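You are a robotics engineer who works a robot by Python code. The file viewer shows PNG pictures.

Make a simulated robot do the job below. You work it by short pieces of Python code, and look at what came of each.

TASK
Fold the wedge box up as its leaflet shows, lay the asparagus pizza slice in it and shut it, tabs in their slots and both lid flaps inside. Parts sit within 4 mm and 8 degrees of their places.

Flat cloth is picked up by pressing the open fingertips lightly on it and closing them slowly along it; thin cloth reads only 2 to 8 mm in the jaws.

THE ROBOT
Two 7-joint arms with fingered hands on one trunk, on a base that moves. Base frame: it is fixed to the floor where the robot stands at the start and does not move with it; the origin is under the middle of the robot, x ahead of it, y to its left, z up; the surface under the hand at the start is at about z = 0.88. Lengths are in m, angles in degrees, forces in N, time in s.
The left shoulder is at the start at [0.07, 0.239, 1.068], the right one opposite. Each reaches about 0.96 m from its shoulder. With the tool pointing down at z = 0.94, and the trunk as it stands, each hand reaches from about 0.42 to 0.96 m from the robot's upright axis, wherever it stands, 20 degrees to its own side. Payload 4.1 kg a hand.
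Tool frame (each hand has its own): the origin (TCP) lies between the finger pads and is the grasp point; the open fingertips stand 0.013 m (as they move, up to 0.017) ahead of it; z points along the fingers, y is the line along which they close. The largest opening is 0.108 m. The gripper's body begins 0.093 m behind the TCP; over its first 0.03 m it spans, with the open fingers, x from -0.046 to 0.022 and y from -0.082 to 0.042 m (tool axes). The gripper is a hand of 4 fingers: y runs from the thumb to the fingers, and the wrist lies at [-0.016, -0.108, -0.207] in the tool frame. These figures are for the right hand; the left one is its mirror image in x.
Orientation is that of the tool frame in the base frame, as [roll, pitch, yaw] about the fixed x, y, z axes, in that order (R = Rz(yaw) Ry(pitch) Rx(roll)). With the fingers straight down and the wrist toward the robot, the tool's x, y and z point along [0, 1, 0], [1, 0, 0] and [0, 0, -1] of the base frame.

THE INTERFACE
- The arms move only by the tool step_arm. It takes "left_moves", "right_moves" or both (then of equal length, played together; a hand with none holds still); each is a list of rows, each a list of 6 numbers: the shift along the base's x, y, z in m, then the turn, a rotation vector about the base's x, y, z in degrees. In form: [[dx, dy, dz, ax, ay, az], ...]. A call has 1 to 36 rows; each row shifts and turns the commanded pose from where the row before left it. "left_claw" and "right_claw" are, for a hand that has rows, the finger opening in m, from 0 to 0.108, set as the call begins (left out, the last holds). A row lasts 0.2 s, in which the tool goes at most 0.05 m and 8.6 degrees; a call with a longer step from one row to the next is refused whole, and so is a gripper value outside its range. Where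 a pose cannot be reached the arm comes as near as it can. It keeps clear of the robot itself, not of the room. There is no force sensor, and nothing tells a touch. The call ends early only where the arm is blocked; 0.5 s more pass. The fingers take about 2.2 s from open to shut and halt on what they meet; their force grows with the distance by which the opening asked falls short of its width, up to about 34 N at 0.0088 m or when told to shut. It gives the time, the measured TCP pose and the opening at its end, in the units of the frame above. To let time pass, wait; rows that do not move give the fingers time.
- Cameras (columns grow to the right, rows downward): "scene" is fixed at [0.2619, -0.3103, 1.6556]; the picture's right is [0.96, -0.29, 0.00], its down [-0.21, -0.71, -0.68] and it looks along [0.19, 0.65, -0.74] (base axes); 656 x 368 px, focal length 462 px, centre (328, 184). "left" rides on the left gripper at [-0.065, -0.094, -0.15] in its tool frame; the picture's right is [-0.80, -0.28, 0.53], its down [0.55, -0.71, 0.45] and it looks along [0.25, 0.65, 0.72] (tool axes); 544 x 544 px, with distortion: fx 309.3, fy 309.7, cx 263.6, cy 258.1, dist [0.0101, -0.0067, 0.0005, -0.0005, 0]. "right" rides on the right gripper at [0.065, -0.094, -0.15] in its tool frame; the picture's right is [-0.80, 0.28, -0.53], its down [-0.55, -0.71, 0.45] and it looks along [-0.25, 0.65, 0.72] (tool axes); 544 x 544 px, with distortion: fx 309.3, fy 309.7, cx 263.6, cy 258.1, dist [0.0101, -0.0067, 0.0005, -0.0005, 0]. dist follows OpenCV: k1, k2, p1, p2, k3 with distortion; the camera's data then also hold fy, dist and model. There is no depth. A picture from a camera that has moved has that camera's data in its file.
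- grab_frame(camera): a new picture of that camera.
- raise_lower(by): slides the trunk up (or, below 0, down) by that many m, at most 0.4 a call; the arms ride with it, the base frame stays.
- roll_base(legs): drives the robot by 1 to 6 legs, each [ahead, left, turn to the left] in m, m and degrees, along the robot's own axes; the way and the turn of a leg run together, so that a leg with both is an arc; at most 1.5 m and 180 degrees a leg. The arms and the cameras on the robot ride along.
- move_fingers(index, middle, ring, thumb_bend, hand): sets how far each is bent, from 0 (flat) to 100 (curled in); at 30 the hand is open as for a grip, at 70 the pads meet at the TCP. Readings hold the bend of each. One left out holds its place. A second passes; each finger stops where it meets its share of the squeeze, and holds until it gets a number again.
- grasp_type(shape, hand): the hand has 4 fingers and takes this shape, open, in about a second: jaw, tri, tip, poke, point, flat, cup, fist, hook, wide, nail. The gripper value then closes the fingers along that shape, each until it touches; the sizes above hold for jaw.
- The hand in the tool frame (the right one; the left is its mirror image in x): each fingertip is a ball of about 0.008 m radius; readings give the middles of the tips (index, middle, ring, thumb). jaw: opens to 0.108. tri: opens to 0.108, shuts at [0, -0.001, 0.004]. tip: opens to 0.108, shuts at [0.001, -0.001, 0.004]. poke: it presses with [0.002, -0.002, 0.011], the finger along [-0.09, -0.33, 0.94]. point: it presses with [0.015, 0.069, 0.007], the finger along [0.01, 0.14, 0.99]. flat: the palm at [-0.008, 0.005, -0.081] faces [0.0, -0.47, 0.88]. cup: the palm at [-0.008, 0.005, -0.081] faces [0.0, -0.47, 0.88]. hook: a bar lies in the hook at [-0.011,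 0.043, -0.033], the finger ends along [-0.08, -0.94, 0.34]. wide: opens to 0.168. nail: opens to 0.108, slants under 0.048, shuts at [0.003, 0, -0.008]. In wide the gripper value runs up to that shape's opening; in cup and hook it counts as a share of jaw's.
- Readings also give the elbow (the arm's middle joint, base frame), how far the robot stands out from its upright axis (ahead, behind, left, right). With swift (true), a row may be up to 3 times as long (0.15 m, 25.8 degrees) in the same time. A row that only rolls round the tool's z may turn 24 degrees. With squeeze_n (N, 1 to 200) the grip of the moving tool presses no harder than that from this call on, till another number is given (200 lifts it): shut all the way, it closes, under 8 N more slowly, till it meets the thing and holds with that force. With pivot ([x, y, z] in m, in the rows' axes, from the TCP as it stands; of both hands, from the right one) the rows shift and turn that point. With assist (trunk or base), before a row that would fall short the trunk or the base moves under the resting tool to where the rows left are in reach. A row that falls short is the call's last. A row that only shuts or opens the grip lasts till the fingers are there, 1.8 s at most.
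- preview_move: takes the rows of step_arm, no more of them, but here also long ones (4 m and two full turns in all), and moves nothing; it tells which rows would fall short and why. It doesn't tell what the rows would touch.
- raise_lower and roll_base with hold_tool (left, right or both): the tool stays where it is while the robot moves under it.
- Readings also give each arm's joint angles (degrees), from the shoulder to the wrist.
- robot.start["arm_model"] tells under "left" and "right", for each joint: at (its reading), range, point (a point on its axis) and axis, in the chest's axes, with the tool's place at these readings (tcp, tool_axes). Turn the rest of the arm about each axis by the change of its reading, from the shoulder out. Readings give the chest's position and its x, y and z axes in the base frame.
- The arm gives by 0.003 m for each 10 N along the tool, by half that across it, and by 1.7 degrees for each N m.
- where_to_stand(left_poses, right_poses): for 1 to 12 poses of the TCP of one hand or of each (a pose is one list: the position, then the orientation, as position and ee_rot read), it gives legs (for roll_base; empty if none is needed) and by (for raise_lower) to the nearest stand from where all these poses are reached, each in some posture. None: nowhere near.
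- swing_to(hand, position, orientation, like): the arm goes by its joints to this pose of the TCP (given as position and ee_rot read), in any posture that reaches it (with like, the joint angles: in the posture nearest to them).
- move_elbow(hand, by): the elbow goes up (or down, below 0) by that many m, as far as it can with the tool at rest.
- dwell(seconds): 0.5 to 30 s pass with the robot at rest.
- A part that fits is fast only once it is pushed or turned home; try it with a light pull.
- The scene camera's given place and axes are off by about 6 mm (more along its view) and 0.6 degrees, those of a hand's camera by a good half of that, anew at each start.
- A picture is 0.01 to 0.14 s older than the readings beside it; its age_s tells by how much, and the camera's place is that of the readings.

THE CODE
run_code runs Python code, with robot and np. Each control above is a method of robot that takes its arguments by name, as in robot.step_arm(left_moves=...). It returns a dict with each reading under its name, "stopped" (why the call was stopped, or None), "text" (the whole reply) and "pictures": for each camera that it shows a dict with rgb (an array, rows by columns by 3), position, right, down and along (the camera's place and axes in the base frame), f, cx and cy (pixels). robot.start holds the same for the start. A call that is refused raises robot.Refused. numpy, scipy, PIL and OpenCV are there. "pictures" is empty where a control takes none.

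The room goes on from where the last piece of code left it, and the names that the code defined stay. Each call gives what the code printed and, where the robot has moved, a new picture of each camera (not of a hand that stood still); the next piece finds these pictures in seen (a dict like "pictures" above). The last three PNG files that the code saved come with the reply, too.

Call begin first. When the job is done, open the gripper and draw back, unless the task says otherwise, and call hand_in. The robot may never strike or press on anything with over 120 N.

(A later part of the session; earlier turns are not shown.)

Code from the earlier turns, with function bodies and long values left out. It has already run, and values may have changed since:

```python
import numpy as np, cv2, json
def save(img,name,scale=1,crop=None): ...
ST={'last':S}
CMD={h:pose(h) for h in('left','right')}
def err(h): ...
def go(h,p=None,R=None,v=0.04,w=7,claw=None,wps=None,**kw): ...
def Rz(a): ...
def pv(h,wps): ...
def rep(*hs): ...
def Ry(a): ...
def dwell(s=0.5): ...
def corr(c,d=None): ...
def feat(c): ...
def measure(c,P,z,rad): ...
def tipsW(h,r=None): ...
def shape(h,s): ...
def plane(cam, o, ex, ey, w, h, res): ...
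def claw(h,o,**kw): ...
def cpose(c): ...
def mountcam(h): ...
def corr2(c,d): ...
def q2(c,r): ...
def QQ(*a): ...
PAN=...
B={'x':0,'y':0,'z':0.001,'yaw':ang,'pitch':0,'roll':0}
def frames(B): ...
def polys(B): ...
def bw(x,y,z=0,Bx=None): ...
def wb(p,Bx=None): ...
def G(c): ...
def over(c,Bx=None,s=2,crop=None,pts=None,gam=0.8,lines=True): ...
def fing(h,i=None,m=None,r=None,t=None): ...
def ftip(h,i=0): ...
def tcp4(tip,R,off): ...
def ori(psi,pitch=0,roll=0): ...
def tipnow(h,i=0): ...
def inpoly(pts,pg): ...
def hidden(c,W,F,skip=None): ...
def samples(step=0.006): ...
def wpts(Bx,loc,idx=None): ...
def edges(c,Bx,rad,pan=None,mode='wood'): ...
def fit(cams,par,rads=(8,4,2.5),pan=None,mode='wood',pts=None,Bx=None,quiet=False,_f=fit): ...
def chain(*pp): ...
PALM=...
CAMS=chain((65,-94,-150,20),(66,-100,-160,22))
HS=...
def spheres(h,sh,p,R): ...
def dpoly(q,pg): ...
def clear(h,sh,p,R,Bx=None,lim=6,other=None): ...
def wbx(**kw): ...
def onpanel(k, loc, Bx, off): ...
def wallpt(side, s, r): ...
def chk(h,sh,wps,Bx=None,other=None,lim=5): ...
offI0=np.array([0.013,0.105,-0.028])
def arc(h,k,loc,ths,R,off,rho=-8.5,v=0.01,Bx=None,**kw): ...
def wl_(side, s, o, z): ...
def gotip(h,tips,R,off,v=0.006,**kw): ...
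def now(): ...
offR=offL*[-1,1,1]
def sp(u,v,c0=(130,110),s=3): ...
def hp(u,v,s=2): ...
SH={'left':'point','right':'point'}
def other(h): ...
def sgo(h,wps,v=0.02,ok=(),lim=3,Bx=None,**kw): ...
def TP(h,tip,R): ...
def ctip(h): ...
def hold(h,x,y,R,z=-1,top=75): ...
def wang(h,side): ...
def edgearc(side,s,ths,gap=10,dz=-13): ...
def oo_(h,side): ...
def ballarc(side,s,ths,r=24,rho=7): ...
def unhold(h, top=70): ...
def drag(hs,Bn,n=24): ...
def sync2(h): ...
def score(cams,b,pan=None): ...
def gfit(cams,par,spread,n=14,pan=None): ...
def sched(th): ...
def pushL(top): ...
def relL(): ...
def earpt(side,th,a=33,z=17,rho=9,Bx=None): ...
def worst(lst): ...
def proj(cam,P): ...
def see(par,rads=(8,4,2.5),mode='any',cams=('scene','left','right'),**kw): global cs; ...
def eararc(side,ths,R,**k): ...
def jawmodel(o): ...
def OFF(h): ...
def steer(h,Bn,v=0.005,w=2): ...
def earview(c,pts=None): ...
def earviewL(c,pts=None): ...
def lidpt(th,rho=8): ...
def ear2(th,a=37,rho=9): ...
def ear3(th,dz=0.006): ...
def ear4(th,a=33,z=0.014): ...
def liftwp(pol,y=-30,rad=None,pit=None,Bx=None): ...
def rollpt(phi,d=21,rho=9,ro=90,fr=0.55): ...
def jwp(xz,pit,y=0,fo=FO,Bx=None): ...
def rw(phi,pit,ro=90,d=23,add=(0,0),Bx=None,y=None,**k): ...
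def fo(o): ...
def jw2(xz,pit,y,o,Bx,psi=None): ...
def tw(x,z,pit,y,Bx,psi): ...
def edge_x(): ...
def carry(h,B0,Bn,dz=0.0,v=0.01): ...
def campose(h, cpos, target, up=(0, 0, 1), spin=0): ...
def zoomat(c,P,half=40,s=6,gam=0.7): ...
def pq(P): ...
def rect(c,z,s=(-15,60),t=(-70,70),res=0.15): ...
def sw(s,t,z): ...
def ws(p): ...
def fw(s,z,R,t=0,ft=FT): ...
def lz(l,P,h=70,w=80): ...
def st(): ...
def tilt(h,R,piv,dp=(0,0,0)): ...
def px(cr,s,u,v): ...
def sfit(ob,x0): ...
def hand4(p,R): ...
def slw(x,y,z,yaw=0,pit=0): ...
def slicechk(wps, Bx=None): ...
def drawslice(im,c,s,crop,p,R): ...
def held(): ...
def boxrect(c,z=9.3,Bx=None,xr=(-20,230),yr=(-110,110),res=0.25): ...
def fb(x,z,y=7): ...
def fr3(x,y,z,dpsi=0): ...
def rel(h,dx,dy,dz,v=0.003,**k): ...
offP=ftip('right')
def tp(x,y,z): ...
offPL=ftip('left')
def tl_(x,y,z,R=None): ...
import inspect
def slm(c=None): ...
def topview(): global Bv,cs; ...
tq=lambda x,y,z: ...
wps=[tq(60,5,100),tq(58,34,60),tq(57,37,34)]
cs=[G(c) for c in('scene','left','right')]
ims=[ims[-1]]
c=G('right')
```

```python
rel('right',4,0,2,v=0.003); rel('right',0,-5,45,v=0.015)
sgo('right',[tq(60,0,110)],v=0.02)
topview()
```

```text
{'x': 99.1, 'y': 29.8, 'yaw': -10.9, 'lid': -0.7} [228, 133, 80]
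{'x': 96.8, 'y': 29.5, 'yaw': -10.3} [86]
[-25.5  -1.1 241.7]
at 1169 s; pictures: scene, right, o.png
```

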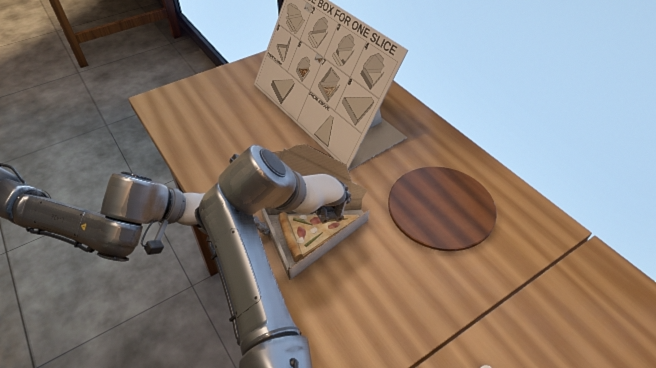

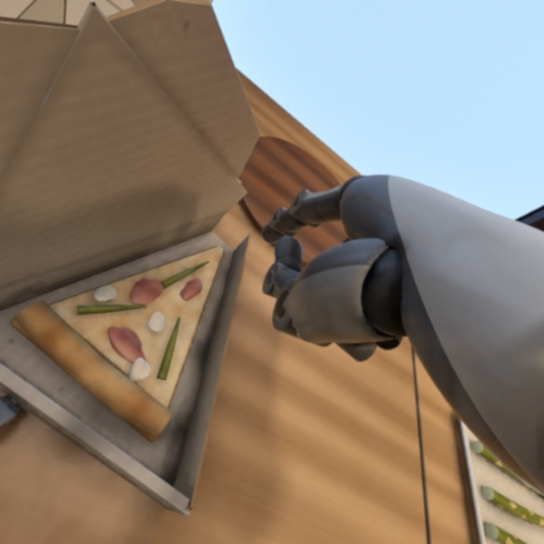

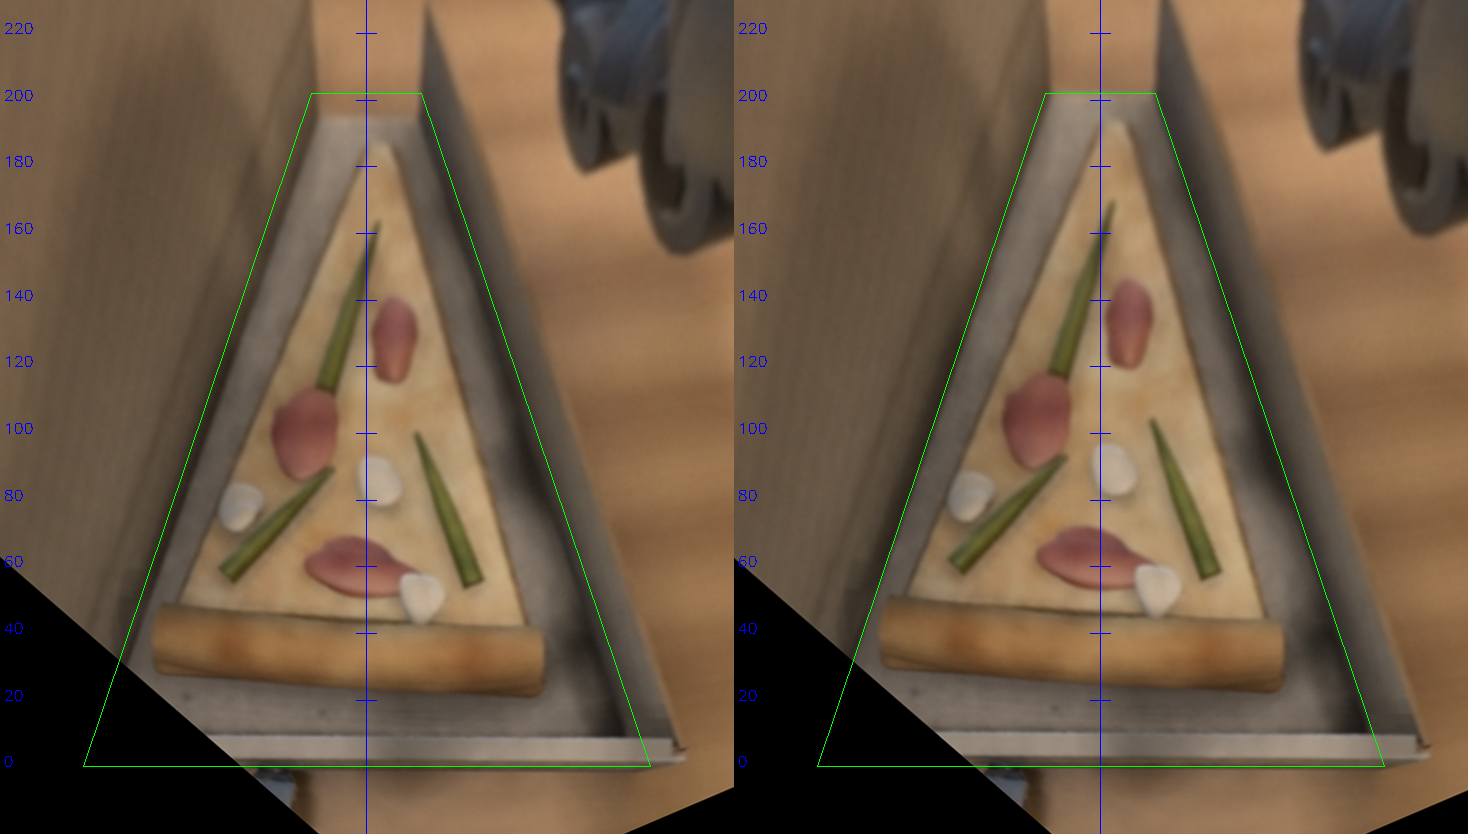

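```python
np.set_printoptions(linewidth=200,suppress=True)
for k in('point','jaw0','jaw30','jaw60','tip70','f3','i0'):
    print(k)
    for j,v in HS[k].items():
        n=len(v);print('  ',j,n,np.round(v[::max(1,n//7)]*1000).astype(int).tolist())
print('PALM',np.round(PALM*1000).astype(int).tolist());print('CAMS',np.round(CAMS*1000).astype(int).tolist())
print(offP,offPL,offR,offI0)
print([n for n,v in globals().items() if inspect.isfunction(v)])
print({k:v for k,v in ST['last'].items() if 'finger' in k or 'bend' in k})
```

```text
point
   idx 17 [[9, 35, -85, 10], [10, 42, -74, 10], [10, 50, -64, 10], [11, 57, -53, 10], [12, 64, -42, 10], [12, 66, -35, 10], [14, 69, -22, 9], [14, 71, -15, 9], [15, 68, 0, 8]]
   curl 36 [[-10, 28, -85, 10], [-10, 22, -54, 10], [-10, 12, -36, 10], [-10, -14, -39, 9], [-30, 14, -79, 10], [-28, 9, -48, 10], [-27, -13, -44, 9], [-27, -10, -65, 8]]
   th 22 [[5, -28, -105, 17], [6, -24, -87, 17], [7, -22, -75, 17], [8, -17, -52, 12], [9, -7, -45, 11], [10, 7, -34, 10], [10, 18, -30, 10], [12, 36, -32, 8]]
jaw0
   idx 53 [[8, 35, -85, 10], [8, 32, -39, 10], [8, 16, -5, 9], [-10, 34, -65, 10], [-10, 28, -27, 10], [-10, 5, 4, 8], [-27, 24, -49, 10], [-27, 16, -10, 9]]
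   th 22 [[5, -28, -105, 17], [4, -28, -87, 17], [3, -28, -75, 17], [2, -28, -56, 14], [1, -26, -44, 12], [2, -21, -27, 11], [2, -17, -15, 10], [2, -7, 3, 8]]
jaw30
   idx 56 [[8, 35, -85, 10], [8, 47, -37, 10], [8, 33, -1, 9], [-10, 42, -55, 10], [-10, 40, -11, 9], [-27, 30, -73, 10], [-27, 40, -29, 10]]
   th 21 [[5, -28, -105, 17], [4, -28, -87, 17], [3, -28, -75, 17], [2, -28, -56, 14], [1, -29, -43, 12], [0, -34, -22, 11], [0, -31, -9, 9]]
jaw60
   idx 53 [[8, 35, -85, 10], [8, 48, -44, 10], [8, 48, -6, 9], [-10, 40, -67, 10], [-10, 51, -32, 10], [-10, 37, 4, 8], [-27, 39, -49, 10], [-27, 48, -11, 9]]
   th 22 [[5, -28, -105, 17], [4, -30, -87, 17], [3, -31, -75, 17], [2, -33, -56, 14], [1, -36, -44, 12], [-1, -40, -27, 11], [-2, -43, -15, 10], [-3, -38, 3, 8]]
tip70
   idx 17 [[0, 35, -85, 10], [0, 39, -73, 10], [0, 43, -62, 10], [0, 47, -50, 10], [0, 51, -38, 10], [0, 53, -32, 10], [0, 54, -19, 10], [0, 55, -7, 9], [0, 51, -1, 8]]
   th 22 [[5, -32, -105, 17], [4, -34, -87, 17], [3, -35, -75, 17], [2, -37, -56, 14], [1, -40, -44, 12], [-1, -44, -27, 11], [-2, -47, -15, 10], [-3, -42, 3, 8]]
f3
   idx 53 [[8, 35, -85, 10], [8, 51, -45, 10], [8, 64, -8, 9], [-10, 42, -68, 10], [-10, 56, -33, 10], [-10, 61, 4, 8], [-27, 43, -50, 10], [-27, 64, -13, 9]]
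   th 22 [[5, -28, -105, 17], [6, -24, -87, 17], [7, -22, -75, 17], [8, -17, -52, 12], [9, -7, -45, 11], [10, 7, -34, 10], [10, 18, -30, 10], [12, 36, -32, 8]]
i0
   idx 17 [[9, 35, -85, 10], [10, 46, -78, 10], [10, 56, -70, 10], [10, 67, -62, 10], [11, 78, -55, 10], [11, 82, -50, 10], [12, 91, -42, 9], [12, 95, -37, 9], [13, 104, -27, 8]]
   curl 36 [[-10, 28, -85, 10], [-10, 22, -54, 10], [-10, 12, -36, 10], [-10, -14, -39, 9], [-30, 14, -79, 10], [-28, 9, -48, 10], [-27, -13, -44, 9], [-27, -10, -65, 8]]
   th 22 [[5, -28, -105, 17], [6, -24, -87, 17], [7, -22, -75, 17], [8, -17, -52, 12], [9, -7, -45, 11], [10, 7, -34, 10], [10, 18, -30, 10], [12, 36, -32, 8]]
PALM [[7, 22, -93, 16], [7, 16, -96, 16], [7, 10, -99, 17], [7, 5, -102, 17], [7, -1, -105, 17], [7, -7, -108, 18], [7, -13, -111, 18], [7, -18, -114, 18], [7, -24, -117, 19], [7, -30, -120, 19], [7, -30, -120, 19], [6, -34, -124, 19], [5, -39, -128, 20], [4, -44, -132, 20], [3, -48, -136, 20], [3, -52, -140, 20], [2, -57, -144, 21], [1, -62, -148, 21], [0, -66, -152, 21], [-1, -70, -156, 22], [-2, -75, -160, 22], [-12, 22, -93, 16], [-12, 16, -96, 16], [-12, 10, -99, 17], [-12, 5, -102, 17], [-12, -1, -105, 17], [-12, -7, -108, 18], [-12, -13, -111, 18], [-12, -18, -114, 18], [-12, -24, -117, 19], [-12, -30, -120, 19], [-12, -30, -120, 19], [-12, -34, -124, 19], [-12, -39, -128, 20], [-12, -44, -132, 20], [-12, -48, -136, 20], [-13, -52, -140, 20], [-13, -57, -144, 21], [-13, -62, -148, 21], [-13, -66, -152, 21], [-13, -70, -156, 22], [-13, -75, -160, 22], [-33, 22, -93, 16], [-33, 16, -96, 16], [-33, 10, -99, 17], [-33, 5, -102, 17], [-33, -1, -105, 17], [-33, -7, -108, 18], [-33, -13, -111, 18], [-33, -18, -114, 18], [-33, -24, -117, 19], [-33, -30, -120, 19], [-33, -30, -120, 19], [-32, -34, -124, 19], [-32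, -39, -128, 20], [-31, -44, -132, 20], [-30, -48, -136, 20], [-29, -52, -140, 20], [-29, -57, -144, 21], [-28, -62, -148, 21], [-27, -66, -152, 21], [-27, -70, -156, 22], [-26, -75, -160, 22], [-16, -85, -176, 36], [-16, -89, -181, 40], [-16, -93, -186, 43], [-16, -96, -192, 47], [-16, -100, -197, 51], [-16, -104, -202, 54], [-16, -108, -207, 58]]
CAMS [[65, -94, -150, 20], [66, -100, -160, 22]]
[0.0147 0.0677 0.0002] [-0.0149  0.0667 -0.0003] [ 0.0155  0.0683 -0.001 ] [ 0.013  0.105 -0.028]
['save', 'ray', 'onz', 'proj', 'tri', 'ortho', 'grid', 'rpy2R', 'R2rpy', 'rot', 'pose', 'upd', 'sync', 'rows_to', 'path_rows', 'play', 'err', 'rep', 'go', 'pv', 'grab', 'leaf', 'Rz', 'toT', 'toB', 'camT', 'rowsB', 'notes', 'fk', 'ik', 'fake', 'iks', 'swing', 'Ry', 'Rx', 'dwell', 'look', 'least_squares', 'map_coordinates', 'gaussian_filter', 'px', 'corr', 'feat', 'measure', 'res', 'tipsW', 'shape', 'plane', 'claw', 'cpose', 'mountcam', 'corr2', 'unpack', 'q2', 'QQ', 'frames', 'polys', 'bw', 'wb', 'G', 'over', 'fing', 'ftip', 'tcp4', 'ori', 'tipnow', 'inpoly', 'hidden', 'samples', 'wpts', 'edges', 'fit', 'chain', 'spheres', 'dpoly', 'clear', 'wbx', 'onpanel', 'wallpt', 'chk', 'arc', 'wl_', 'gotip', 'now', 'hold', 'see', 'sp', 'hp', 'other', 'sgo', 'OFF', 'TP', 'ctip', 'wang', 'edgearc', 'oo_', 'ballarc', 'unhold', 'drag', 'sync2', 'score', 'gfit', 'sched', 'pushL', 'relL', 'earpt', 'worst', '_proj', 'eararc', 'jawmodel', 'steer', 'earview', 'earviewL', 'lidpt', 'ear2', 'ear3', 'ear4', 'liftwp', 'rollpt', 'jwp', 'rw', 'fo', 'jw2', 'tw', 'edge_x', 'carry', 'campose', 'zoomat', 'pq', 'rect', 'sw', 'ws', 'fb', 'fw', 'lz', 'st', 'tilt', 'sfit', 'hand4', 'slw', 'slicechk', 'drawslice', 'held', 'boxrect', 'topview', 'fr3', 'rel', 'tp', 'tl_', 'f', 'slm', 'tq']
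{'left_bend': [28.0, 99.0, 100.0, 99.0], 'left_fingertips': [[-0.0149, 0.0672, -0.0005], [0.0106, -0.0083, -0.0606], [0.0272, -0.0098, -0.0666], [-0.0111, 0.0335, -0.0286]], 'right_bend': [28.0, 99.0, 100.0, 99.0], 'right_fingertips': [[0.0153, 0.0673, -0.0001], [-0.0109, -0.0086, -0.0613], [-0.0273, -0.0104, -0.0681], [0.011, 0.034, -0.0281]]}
at 1169 s; pictures: none, as the robot has not moved
```

```python
H0=PAN['lid'][1][0][:2]*1000;Du=(PAN['lid'][1][1]-PAN['lid'][1][0])[:2];Du=Du/np.linalg.norm(Du);Dr=np.array([-Du[1],Du[0]])
def LU(u,r): return H0+u*Du+r*Dr
def lidP(u,r,off=0,Bx=None): return onpanel('lid',LU(u,r),Bx or B,off)
def FL(k,s,d):
    a,b=PAN[k][1][0][:2]*1000,PAN[k][1][1][:2]*1000;e=(b-a)/np.linalg.norm(b-a);n=np.array([-e[1],e[0]])
    return a+s*e+d*n
def flP(k,s,d,off,Bx=None): return onpanel(k,FL(k,s,d),Bx or B,off)
print(FL('fr',80,20),FL('fs',80,20))
for k in('fr','fs'):
    a,b=PAN[k][1][0][:2]*1000,PAN[k][1][1][:2]*1000;e=(b-a)/np.linalg.norm(b-a);n=np.array([-e[1],e[0]])
    print(k,np.round((PAN[k][2][:,:2]*1000-a)@np.c_[e,n],1).tolist())
print(B)
for u,r,ro in((125,85,20),(125,85,35),(130,90,25),(140,75,25),(120,100,15),(135,105,20)):
    R=Rz(B['yaw'])@ori(71.2,0,ro);p=lidP(u,r)
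    print(u,r,ro,np.round(wb(p)),clear('right','jaw30',p,R,B,14),pv('right',[(CMD['right'][0]+[0,0,0.1],R),(p-R[:,2]*0.08,R),(p,R)]))
```

```text
[ 56.8085 199.5915] [183.0079 185.8833]
fr [[148.3, 0.0], [140.3, 18.1], [128.6, 30.2], [34.5, 30.3], [0.0, 0.0]]
fs [[0.0, 0.0], [158.6, -0.0], [119.6, 30.3], [19.2, 31.5], [7.0, 19.4]]
{'x': 0.09913412321529845, 'y': 0.029789442685662786, 'z': -0.0008762921918655496, 'yaw': -10.880216505706976, 'pitch': -0.8608566234972322, 'roll': -0.5386368747546871, 'wr': 91.85132871634053, 'er': 109, 'wl': 90.7, 'el': 109, 'lid': -0.6744007106093624, 'fs': 0, 'fr': 0, 'ro': 88.5, 'rs': 90, 'ri': 90}
125 85 20 [118.  45. 121.] ['idx-lid 13'] every row is in reach
125 85 35 [118.  45. 121.] ['idx-lid 13'] every row is in reach
130 90 25 [123.  44. 126.] ['idx-lid 13', 'idx-fs 13'] every row is in reach
140 75 25 [132.  40. 111.] ['idx-lid 13'] every row is in reach
120 100 15 [113.  47. 136.] ['idx-lid 13', 'idx-fs 13'] every row is in reach
135 105 20 [127.  42. 141.] ['idx-lid 13', 'idx-fs 13'] every row is in reach
at 1169 s; pictures: scene
```

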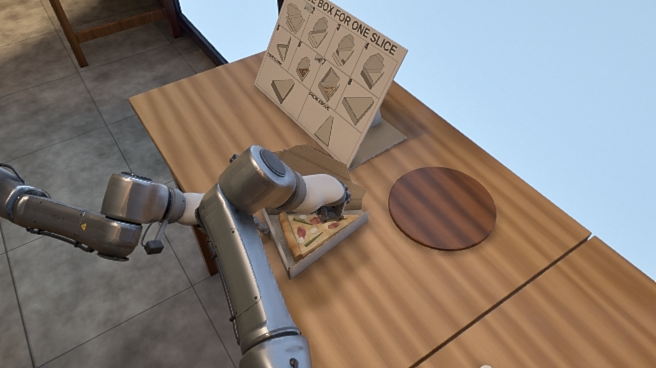

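```python
RG=Rz(B['yaw'])@ori(71.2,0,28);pG=lidP(122,86)
def sweepL(ths,psi,pit,s=92,d=20,off=-9.5,Bx=None):
    w=[]
    for th in ths:
        b=dict(Bx or B);b['fr']=th;R=Rz(b['yaw'])@ori(psi,pit);w.append((flP('fr',s,d,off,b)-R@offPL,R,b))
    return w
for psi,pit in((-19,0),(-35,5),(-45,0),(-35,-10)):
    w=sweepL((0,25,50,75,100),psi,pit);print(psi,pit)
    for p,R,b in w: print('  ',b['fr'],np.round(wb(p+R@offPL)),clear('left','point',p,R,b,8,('right','jaw0',pG,RG)))
    print('  ',pv('left',[(CMD['left'][0]+[-0.03,0.05,0.05],w[0][1])]+[(p,R) for p,R,b in w]))
```

```text
-19 0
   0 [ 20.  89. 136.] ['idx-fr 1']
   25 [ 16.  80. 137.] ['idx-fr 1']
   50 [ 14.  71. 136.] ['idx-fr 0']
   75 [ 17.  62. 135.] ['idx-fr -0']
   100 [ 23.  55. 132.] ['idx-fr -0']
   every row is in reach
-35 5
   0 [ 20.  89. 136.] ['idx-fr -1']
   25 [ 16.  80. 137.] ['idx-fr -1']
   50 [ 14.  71. 136.] ['idx-fr -1']
   75 [ 17.  62. 135.] ['idx-fr -1']
   100 [ 23.  55. 132.] ['idx-fr -1']
   every row is in reach
-45 0
   0 [ 20.  89. 136.] ['idx-fr -1']
   25 [ 16.  80. 137.] ['idx-fr -1']
   50 [ 14.  71. 136.] ['idx-fr -1']
   75 [ 17.  62. 135.] ['idx-fr -0']
   100 [ 23.  55. 132.] ['idx-fr 0']
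   every row is in reach
-35 -10
   0 [ 20.  89. 136.] ['idx-fr 0']
   25 [ 16.  80. 137.] ['idx-fr 0']
   50 [ 14.  71. 136.] ['idx-fr -0']
   75 [ 17.  62. 135.] ['idx-fr -0']
   100 [ 23.  55. 132.] ['idx-fr 0']
   every row is in reach
at 1169 s; pictures: scene
```

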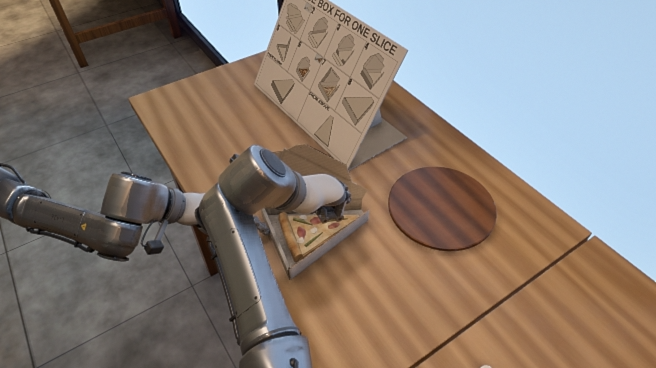

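```python
for u,r,ro in((190,28,50),(192,28,40),(196,26,30),(185,30,60)):
    R=Rz(B['yaw'])@ori(71.2,0,ro);p=lidP(u,r)
    print(u,r,ro,np.round(wb(p)),pv('right',[(CMD['right'][0]+[0.1,0,0.05],R),(p-R[:,2]*0.06,R),(p,R)]))
    for th in(0,50,100):
        b=dict(B);b['fs']=th;print('   ',th,clear('right','jaw0',p,R,b,14))
print([ (j['range']) for j in robot.start['arm_model']['right']['joints']] if 'joints' in robot.start['arm_model']['right'] else robot.start['arm_model']['right'])
```

```text
190 28 50 [180.  24.  65.] right hand would fall short: row 4, 5, 6 (row 4: the arm is stretched; short by 0.012 m and 7.0 degrees; no clear posture reaches the last pose from here; it does with the base 0.1 m ahead and 0.0 to the left and the trunk moved by -0.15; with assist the robot looks for a place from which the rows are in reach)
    0 ['idx-wl 0', 'idx-lid -4', 'idx-fs 13', 'th-lid -2']
    50 ['idx-wl 0', 'idx-lid -4', 'idx-fs 13', 'th-lid -2']
    100 ['idx-wl 0', 'idx-lid -4', 'idx-fs 13', 'th-lid -2']
192 28 40 [182.  23.  65.] right hand would fall short: row 5, 6 (row 5: the arm is stretched; short by 0.069 m and 2.0 degrees; the last pose is in reach with the trunk moved by -0.25 m; with assist the robot looks for a place from which the rows are in reach)
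    0 ['idx-wl 3', 'idx-lid -4', 'idx-fs 13', 'th-lid -2']
    50 ['idx-wl 3', 'idx-lid -4', 'idx-fs 13', 'th-lid -2']
    100 ['idx-wl 3', 'idx-lid -4', 'idx-fs 13', 'th-lid -2']
196 26 30 [186.  22.  63.] right hand would fall short: row 5, 6 (row 5: the arm is stretched; short by 0.041 m and 0.0 degrees; the last pose is in reach with the trunk moved by -0.1 m; with assist the robot looks for a place from which the rows are in reach)
    0 ['idx-wl 7', 'idx-lid -4', 'th-lid -2']
    50 ['idx-wl 7', 'idx-lid -4', 'th-lid -2']
    100 ['idx-wl 7', 'idx-lid -4', 'th-lid -2']
185 30 60 [176.  25.  67.] right hand would fall short: row 5, 6, 7 (row 5: the arm is stretched; short by 0.018 m and 13.0 degrees; no clear posture reaches the last pose from here; it does with the base 0.1 m ahead and 0.0 to the left and the trunk moved by -0.3; with assist the robot looks for a place from which the rows are in reach)
    0 ['idx-wl -0', 'idx-lid -4', 'idx-fs 12', 'th-lid -2', 'th-fs 13']
    50 ['idx-wl -0', 'idx-lid -4', 'idx-fs 12', 'th-lid -2', 'th-fs 13']
    100 ['idx-wl -0', 'idx-lid -4', 'idx-fs 12', 'th-lid -2', 'th-fs 13']
{'at': [115.81, 28.79, -66.03, 54.01, -102.04, 90.85, -130.52], 'range': [[-66.0, 170.0], [-23.0, 147.0], [-147.0, 147.0], [2.0, 144.0], [-164.0, 164.0], [-115.0, 115.0], [-172.0, 172.0]], 'point': [[0.0663, -0.1681, 0.0001], [0.0858, -0.2326, 0.0299], [0.1869, -0.2403, 0.0839], [0.4224, -0.2272, 0.2149], [0.4988, -0.167, 0.267], [0.5733, 0.0457, 0.3288], [0.6066, 0.0459, 0.2851]], 'axis': [[-0.001, -0.956, 0.2933], [0.4384, -0.2641, -0.8591], [0.8802, -0.0672, 0.4698], [-0.4744, -0.1496, 0.8675], [0.5076, 0.7587, 0.4084], [-0.6044, 0.6513, -0.4587], [0.6064, 0.0027, -0.7952]], 'slides': [False, False, False, False, False, False, False], 'tcp': [0.6827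, 0.0627, 0.1225], 'tool_axes': [[0.0001, 1.0, 0.0035], [1.0, -0.0001, 0.0058], [0.0058, 0.0035, -1.0]]}
at 1169 s; pictures: scene
```

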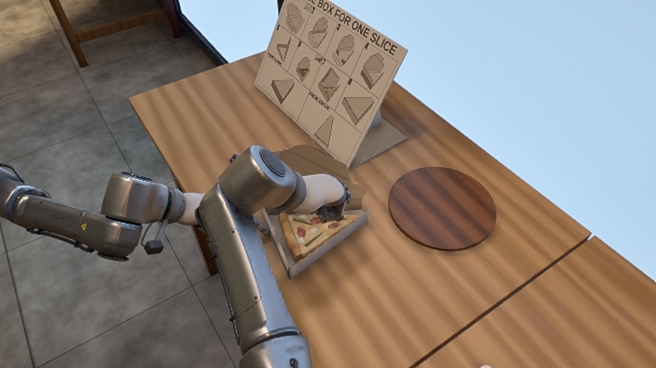

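```python
sgo('left',[tl_(-45,35,40),tl_(-50,70,90)],v=0.025,ok=('idx-ro','idx-rs','idx-ri'))
RG=Rz(B['yaw'])@ori(71.2,0,28);pG=lidP(122,86,1.0)
p1=bw(170,-50,215)
print(pv('right',[(p1,RG),(pG-RG[:,2]*0.085,RG)]))
sgo('right',[(bw(120,-70,170),None),(p1,RG)],v=0.03)
shape('right','jaw');claw('right',0.04,squeeze_n=10);SH['right']='jaw40'
sgo('right',[(pG-RG[:,2]*0.095+Rz(B['yaw'])@[0,-0.02,0],RG),(pG-RG[:,2]*0.08,RG)],v=0.025)
see(['x','y','yaw','lid','fs','fr'])
save(np.hstack([over(cs[1],s=2),over(cs[2],s=2)]),'a.png');rep()
```

```text
every row is in reach
1178.6 {'x': 97.4, 'y': 31.0, 'yaw': -11.5, 'lid': -1.9, 'fs': -2.7, 'fr': -0.7} [97, 200, 167]
left [  0.6 135.5  75.4] [170.2  -0.   79.6] open 0.1036 err [-0.8  1.1 -2.7] [ 0.   0.2 -0.1] q [1.9, 33.7, -47.0, 134.0, -10.4, -75.9, 48.7]
right [254.   35.5 193.5] [-179.9  -27.7  150.3] open 0.0392 err [0.9 1.6 0.9] [-0.2 -0.2  0. ] q [67.1, 20.0, -46.5, 60.6, 94.1, -69.1, -11.0]
at 1179 s; pictures: scene, right, left
```

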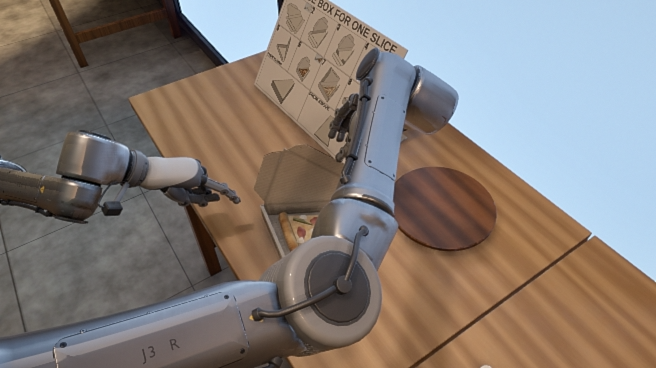

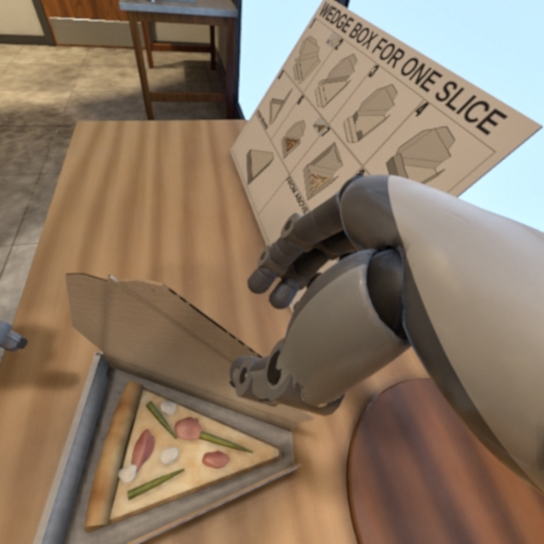

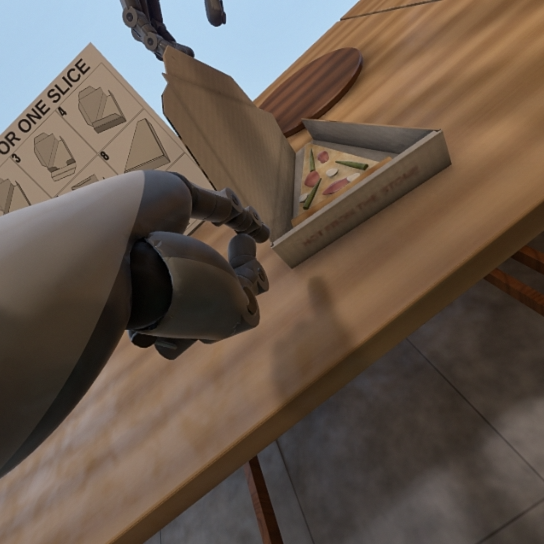

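```python
B['fs']=0;B['fr']=0;fit(cs,['x','y','yaw','lid'],mode='any')
T=tipsW('right')
save(np.hstack([over(cs[1],s=2,crop=(100,0,480,300),pts=T),over(cs[2],s=2,crop=(20,220,400,520),pts=T)]),'a.png')
F=frames(B)['lid'];print(np.round((T-F[1])@F[0]*1000,1))
```

```text
{'x': 97.4, 'y': 30.8, 'yaw': -11.4, 'lid': -2.1} [96, 201, 166]
[[207.5 219.4 -25.4]
 [220.4 204.6 -24.6]
 [234.6 194.8 -26.8]
 [216.  210.6  30.6]]
at 1179 s; pictures: a.png
```

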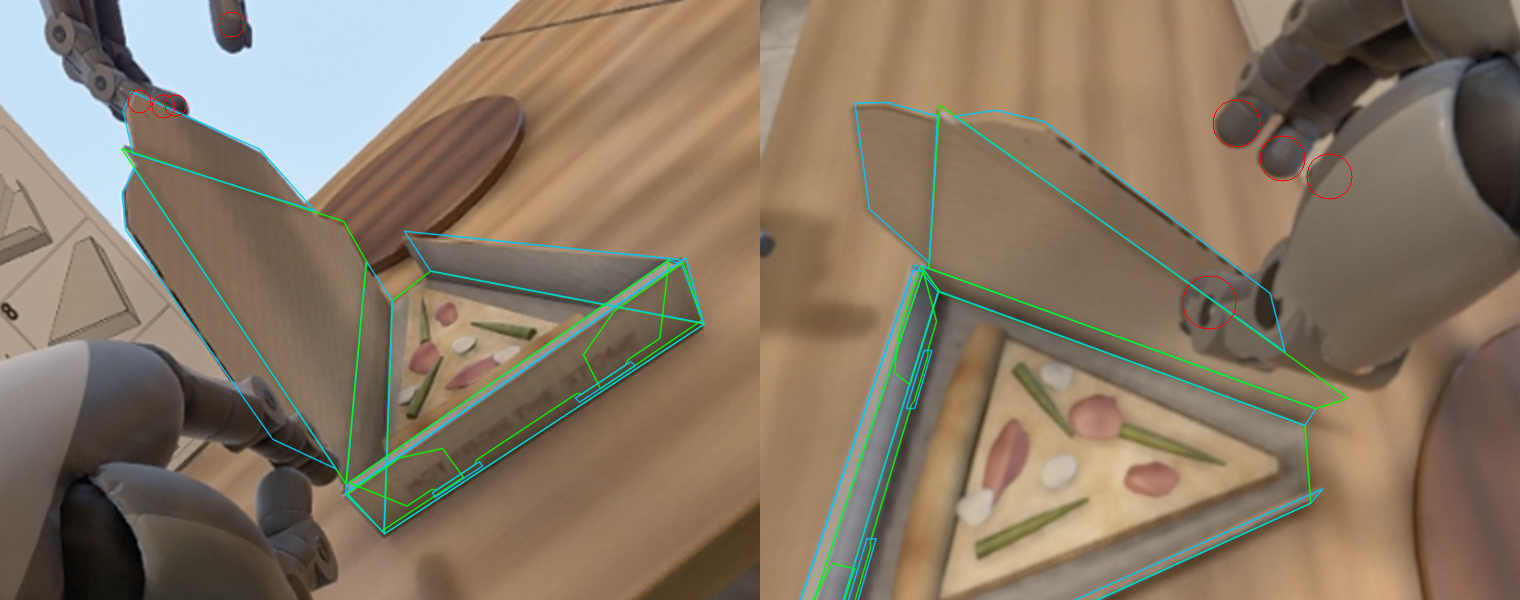

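```python
RG=Rz(B['yaw'])@ori(71.2,0,28);pG=lidP(122,86,1.0)
sgo('right',[(pG-RG[:,2]*0.07,RG),(pG,RG)],v=0.012)
def lidrel(h):
    F=frames(B)['lid'];q=(tipsW(h)-F[1])@F[0]*1000
    return np.round(np.c_[(q[:,:2]-H0)@Du,(q[:,:2]-H0)@Dr,q[:,2]],1)
print(lidrel('right'))
claw('right',0.0,squeeze_n=10);SH['right']='jaw0';dwell(0.6)
print(lidrel('right'),ST['last']['right_opening'],ST['last']['right_bend'])
see(['x','y','yaw','lid'])
T=tipsW('right')
save(np.hstack([over(cs[1],s=2,crop=(100,0,480,300),pts=T),over(cs[2],s=2,crop=(0,140,380,440),pts=T)]),'a.png')
```

```text
[[112.7  87.7 -28. ]
 [129.6  77.7 -27. ]
 [146.3  73.  -29. ]
 [123.   82.   28.2]]
[[114.9  87.1  -5.6]
 [128.6  76.5  -4.4]
 [147.5  72.5  -5. ]
 [120.8  83.7   9.1]] 0.0 [71.0, 71.0, 71.0, 70.0]
1183.2 {'x': 94.3, 'y': 35.7, 'yaw': -14.4, 'lid': -2.8} [130, 196, 116]
at 1183 s; pictures: scene, right, a.png
```

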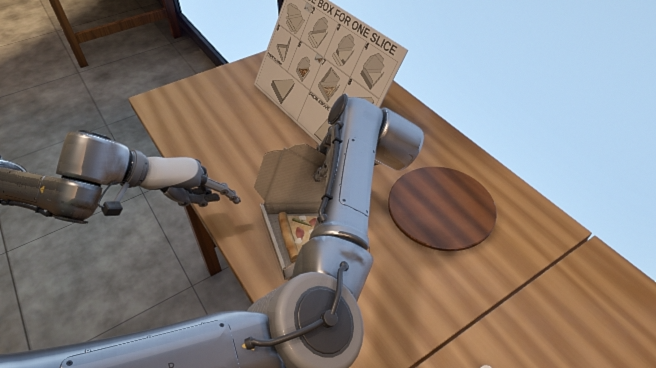

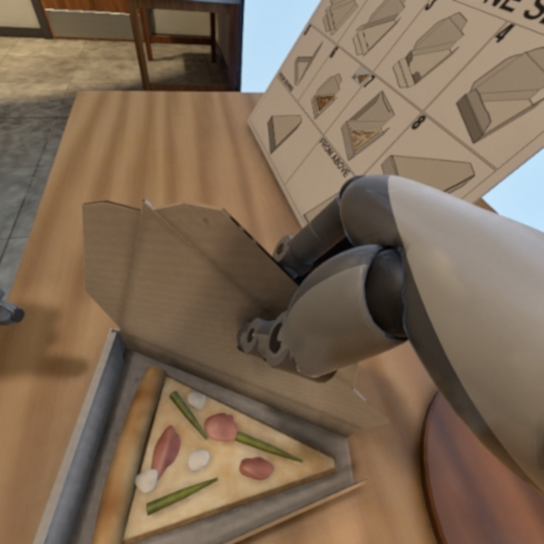

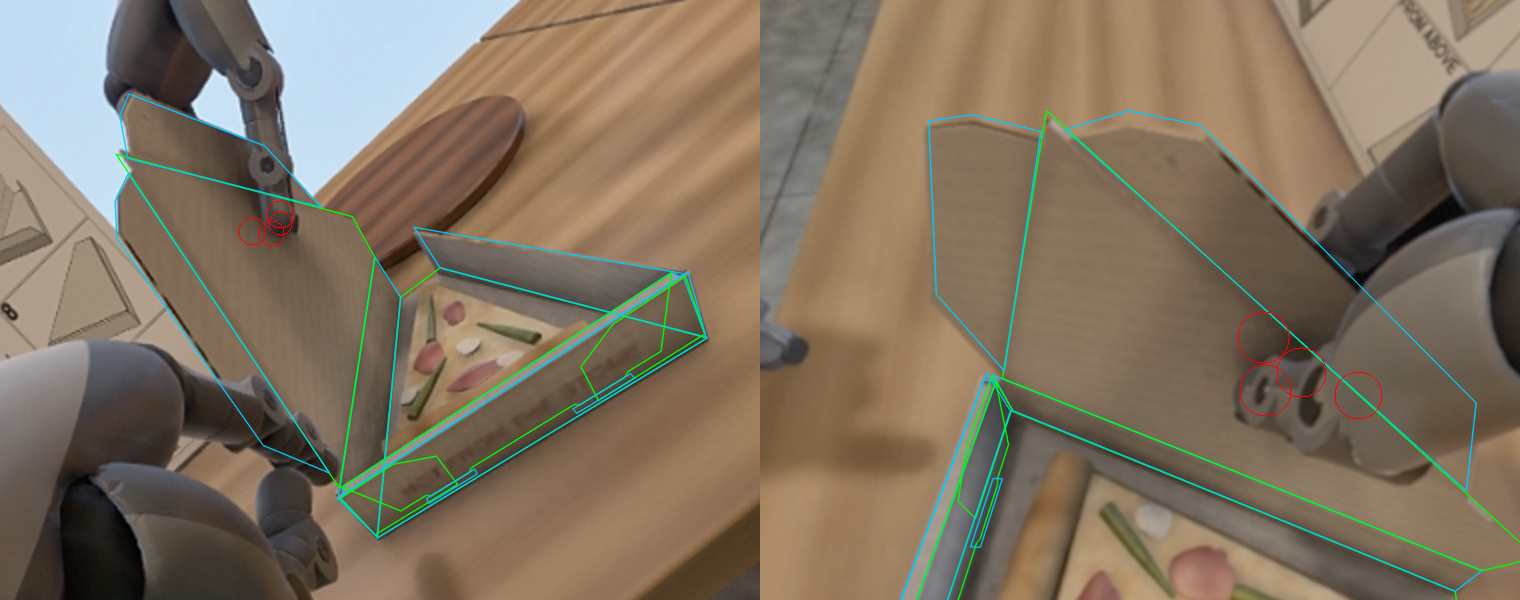

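```python
go('right',CMD['right'][0]+frames(B)['lid'][0][:,2]*0.002,v=0.002)
RL=Rz(B['yaw'])@ori(-25,3)
tL=lambda P,R=None:(P-(RL if R is None else R)@offPL,RL if R is None else R)
print(sgo('left',[tL(bw(-40,115,120)),tL(flP('fr',92,20,-35)),tL(flP('fr',92,20,-17))],v=0.02)['stopped'])
see(['x','y','yaw','lid'])
def flrel(k,P,Bx=None):
    F=frames(Bx or B)[k];q=(np.atleast_2d(P)-F[1])@F[0]*1000
    a,b=PAN[k][1][0][:2]*1000,PAN[k][1][1][:2]*1000;e=(b-a)/np.linalg.norm(b-a);n=np.array([-e[1],e[0]])
    return np.round(np.c_[(q[:,:2]-a)@e,(q[:,:2]-a)@n,q[:,2]],1)
print(flrel('fr',tipnow('left')),lidrel('right'))
T=np.vstack([tipsW('right'),tipnow('left')])
save(np.hstack([over(cs[1],s=2,crop=(100,60,480,360),pts=T),over(cs[2],s=2,crop=(0,100,380,400),pts=T)]),'a.png');rep()
```

```text
None
1187.3 {'x': 92.3, 'y': 34.6, 'yaw': -14.8, 'lid': -3.8} [136, 159, 104]
[[ 90.4  19.3 -19. ]] [[116.   86.8  -4.9]
 [130.3  76.5  -4.5]
 [149.   73.1  -4.7]
 [123.3  83.3   9.7]]
left [100.8 181.4 136.2] [-177.1    0.    50.6] open 0.1036 err [ 0.5  1.7 -2.5] [-0.1 -0.1 -0. ] q [28.6, 53.0, -41.2, 125.8, 46.5, -69.2, 23.9]
right [220.7  51.9 121.7] [-179.9  -27.9  149.8] open 0.0 err [ 1.8 -0.8 -0.3] [-0.1 -0.   0.1] q [59.9, 18.6, -49.2, 65.9, 89.0, -63.4, -9.1]
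at 1187 s; pictures: scene, left, a.png
```

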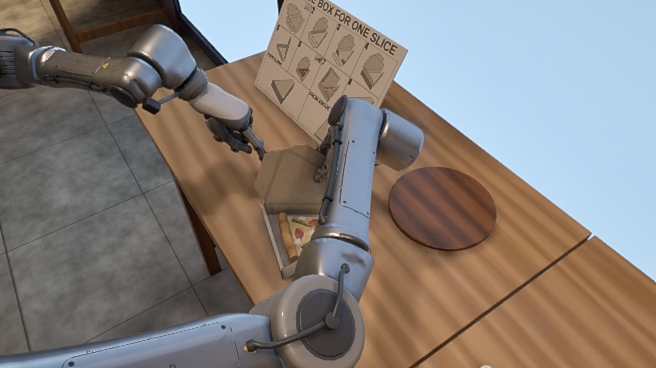

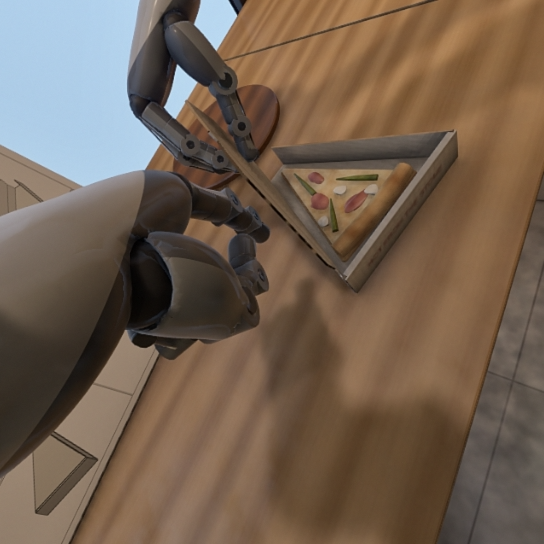

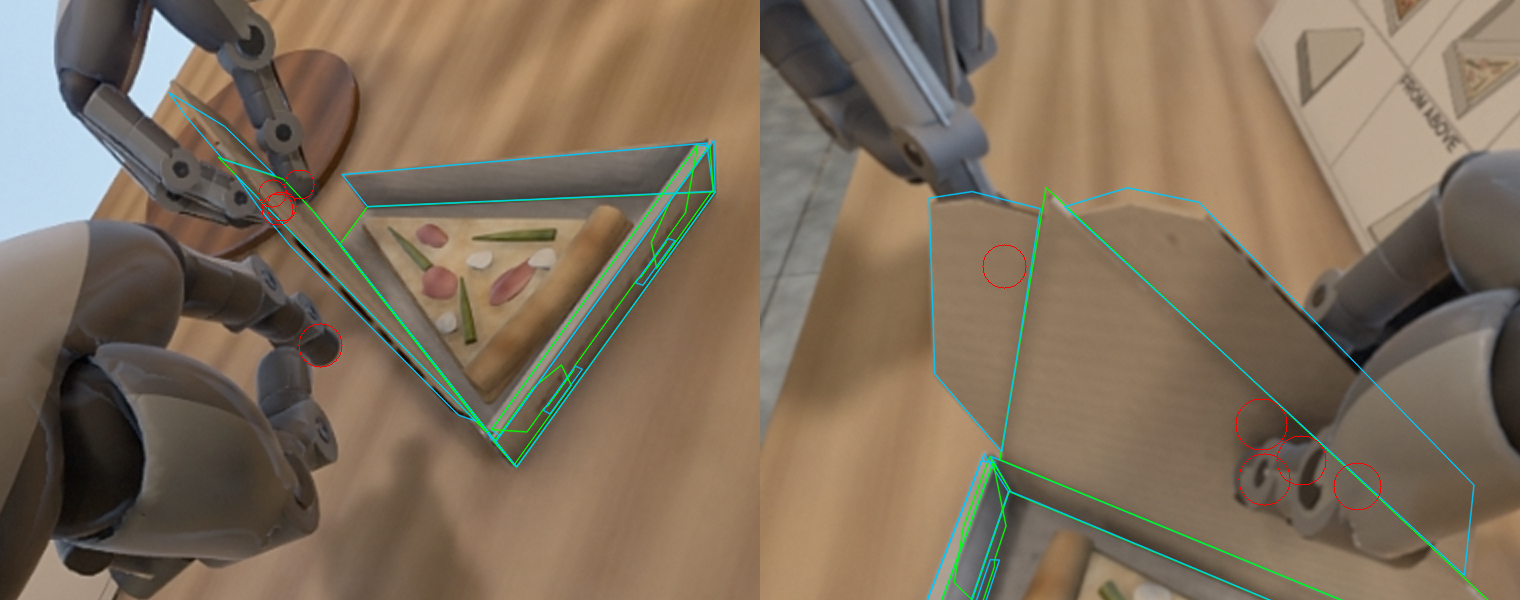

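```python
def swL(ths,k='fr',s=92,d=20,off=-9.0,v=0.004,R=None):
    w=[]
    for th in ths:
        b=dict(B);b[k]=th;w.append(tL(flP(k,s,d,off,b),R))
    return go('left',wps=w,v=v)
swL((0,15,30,45));B['fr']=40
see(['x','y','yaw','lid','fr'],rads=(10,6,3))
print(flrel('fr',tipnow('left')),ftip('left'),lidrel('right'))
def shot(c1=(100,60,480,360),c2=(0,100,380,400)):
    T=np.vstack([tipsW('right'),tipnow('left')])
    save(np.hstack([over(cs[1],s=2,crop=c1,pts=T),over(cs[2],s=2,crop=c2,pts=T)]),'a.png')
shot()
```

```text
1189.6 {'x': 94.5, 'y': 25.9, 'yaw': -10.7, 'lid': -4.2, 'fr': 12.9} [133, 204, 100]
[[91.4 18.7 -4.9]] [-0.0138  0.0678 -0.001 ] [[115.6  88.2  -2.3]
 [130.4  76.7  -2.4]
 [149.   72.7  -2.1]
 [122.9  83.6  11.2]]
at 1190 s; pictures: scene, left, a.png
```

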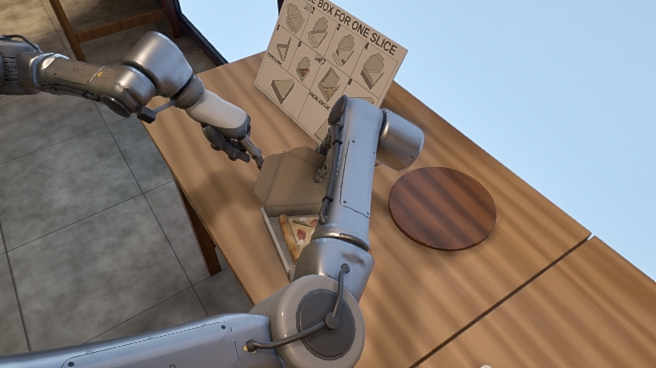

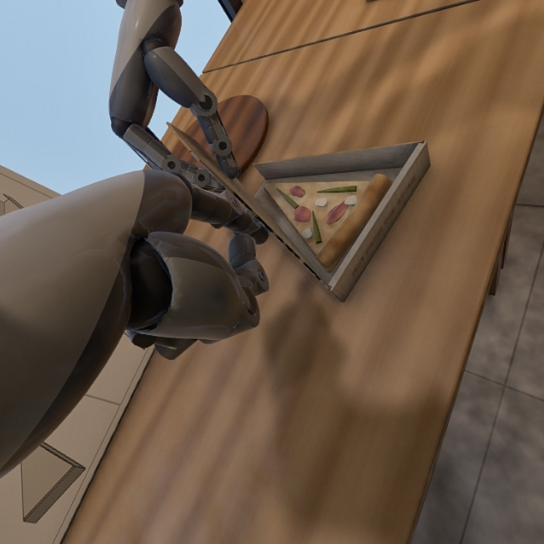

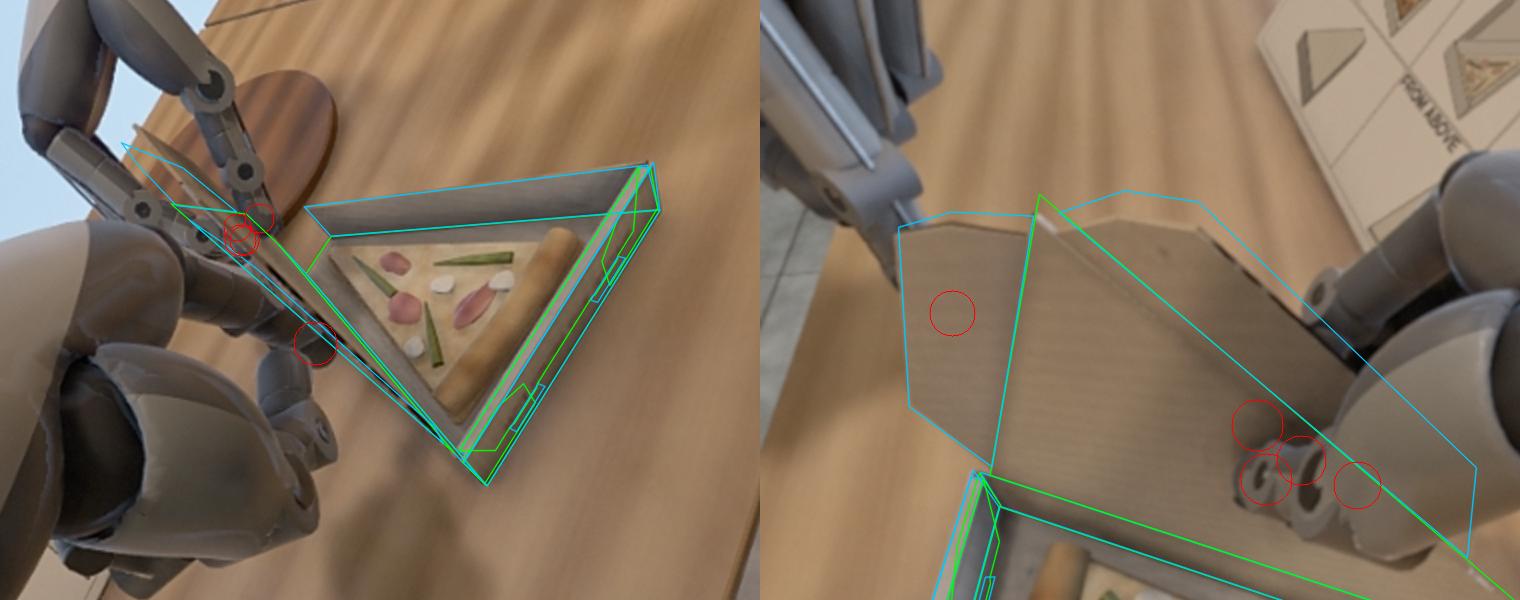

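```python
print(ST['last']['right_fingertips'],ST['last']['right_bend'])
claw('right',0.0,squeeze_n=28);dwell(0.6)
print(ST['last']['right_fingertips'],ST['last']['right_bend'],err('right'))
B['lid']=-1
see(['x','y','yaw','lid','fr'],rads=(5,3,2))
print(flrel('fr',tipnow('left')),ftip('left'),lidrel('right'))
shot()
```

```text
[[0.0092, 0.004, 0.0028], [-0.0093, 0.0035, 0.0058], [-0.0275, 0.0031, 0.0003], [0.0009, -0.0097, 0.0026]] [71.0, 71.0, 71.0, 69.0]
[[0.0102, 0.0026, 0.0024], [-0.0101, 0.0031, 0.0037], [-0.0275, 0.0031, 0.0003], [0.001, -0.0086, 0.0035]] [71.0, 71.0, 71.0, 69.0] (array([ 1.8, -1.2, -0.2]), array([-0.2, -0.1,  0.5]))
1191.0 {'x': 97.5, 'y': 24.0, 'yaw': -9.9, 'lid': -2.0, 'fr': 8.3} [150, 245, 61]
[[88.7 21.  -6.1]] [-0.0154  0.0674  0.0004] [[112.7  88.8  -3.1]
 [129.9  77.9  -3.6]
 [146.7  72.5  -3.4]
 [120.   83.1   8.1]]
at 1191 s; pictures: scene, a.png
```

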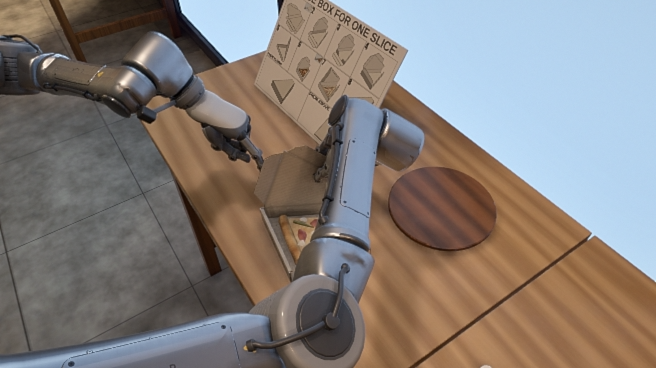

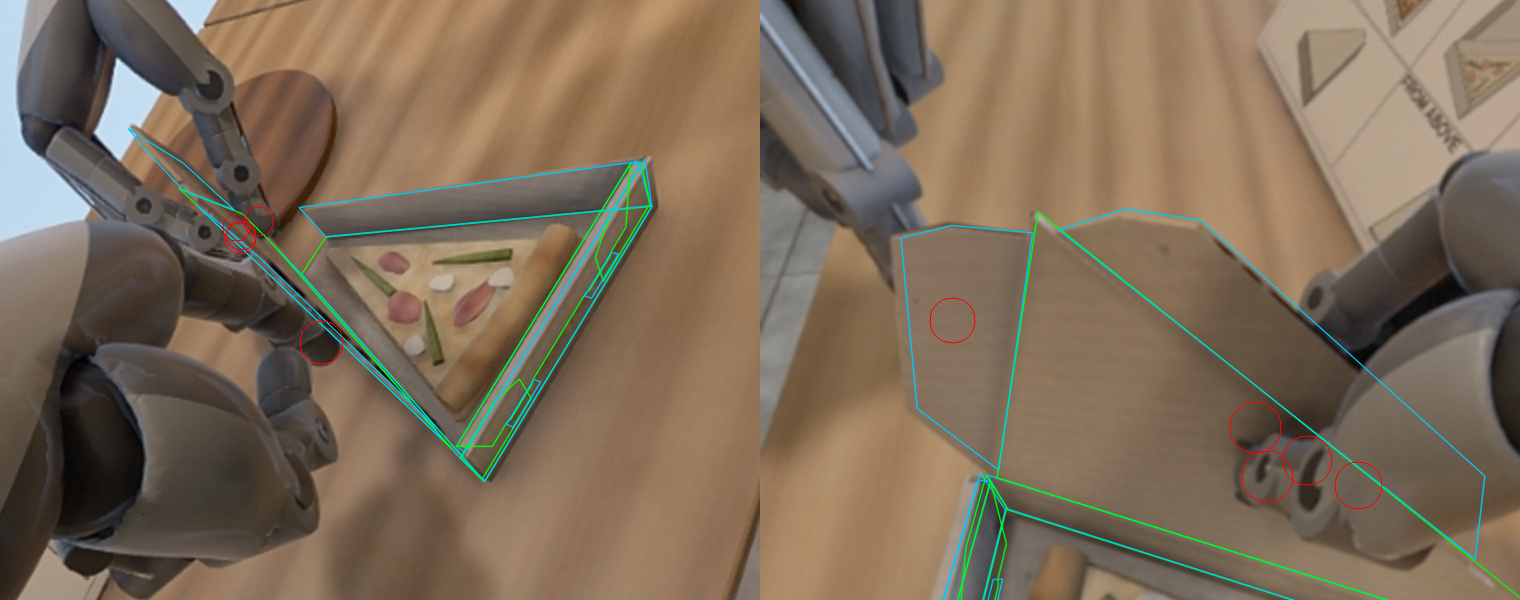

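```python
B['fr']=12
swL((25,35,48),s=90,d=21,off=-7.5);B['fr']=35
see(['x','y','yaw','lid','fr'],rads=(8,5,3))
print(flrel('fr',tipnow('left')),ftip('left'),lidrel('right'),ST['last']['right_fingertips'])
shot()
```

```text
1192.5 {'x': 97.1, 'y': 13.1, 'yaw': -6.2, 'lid': -3.2, 'fr': 18.1} [163, 233, 145]
[[89.8 18.  -6.8]] [-0.0142  0.0669 -0.0003] [[115.6  87.   -4.8]
 [129.9  78.3  -6.4]
 [148.3  72.4  -6.3]
 [120.   82.9   6.1]] [[0.0073, 0.0021, 0.0028], [-0.0093, 0.0044, 0.0037], [-0.0282, 0.0055, 0.0], [0.001, -0.0086, 0.0035]]
at 1192 s; pictures: scene, left, a.png
```

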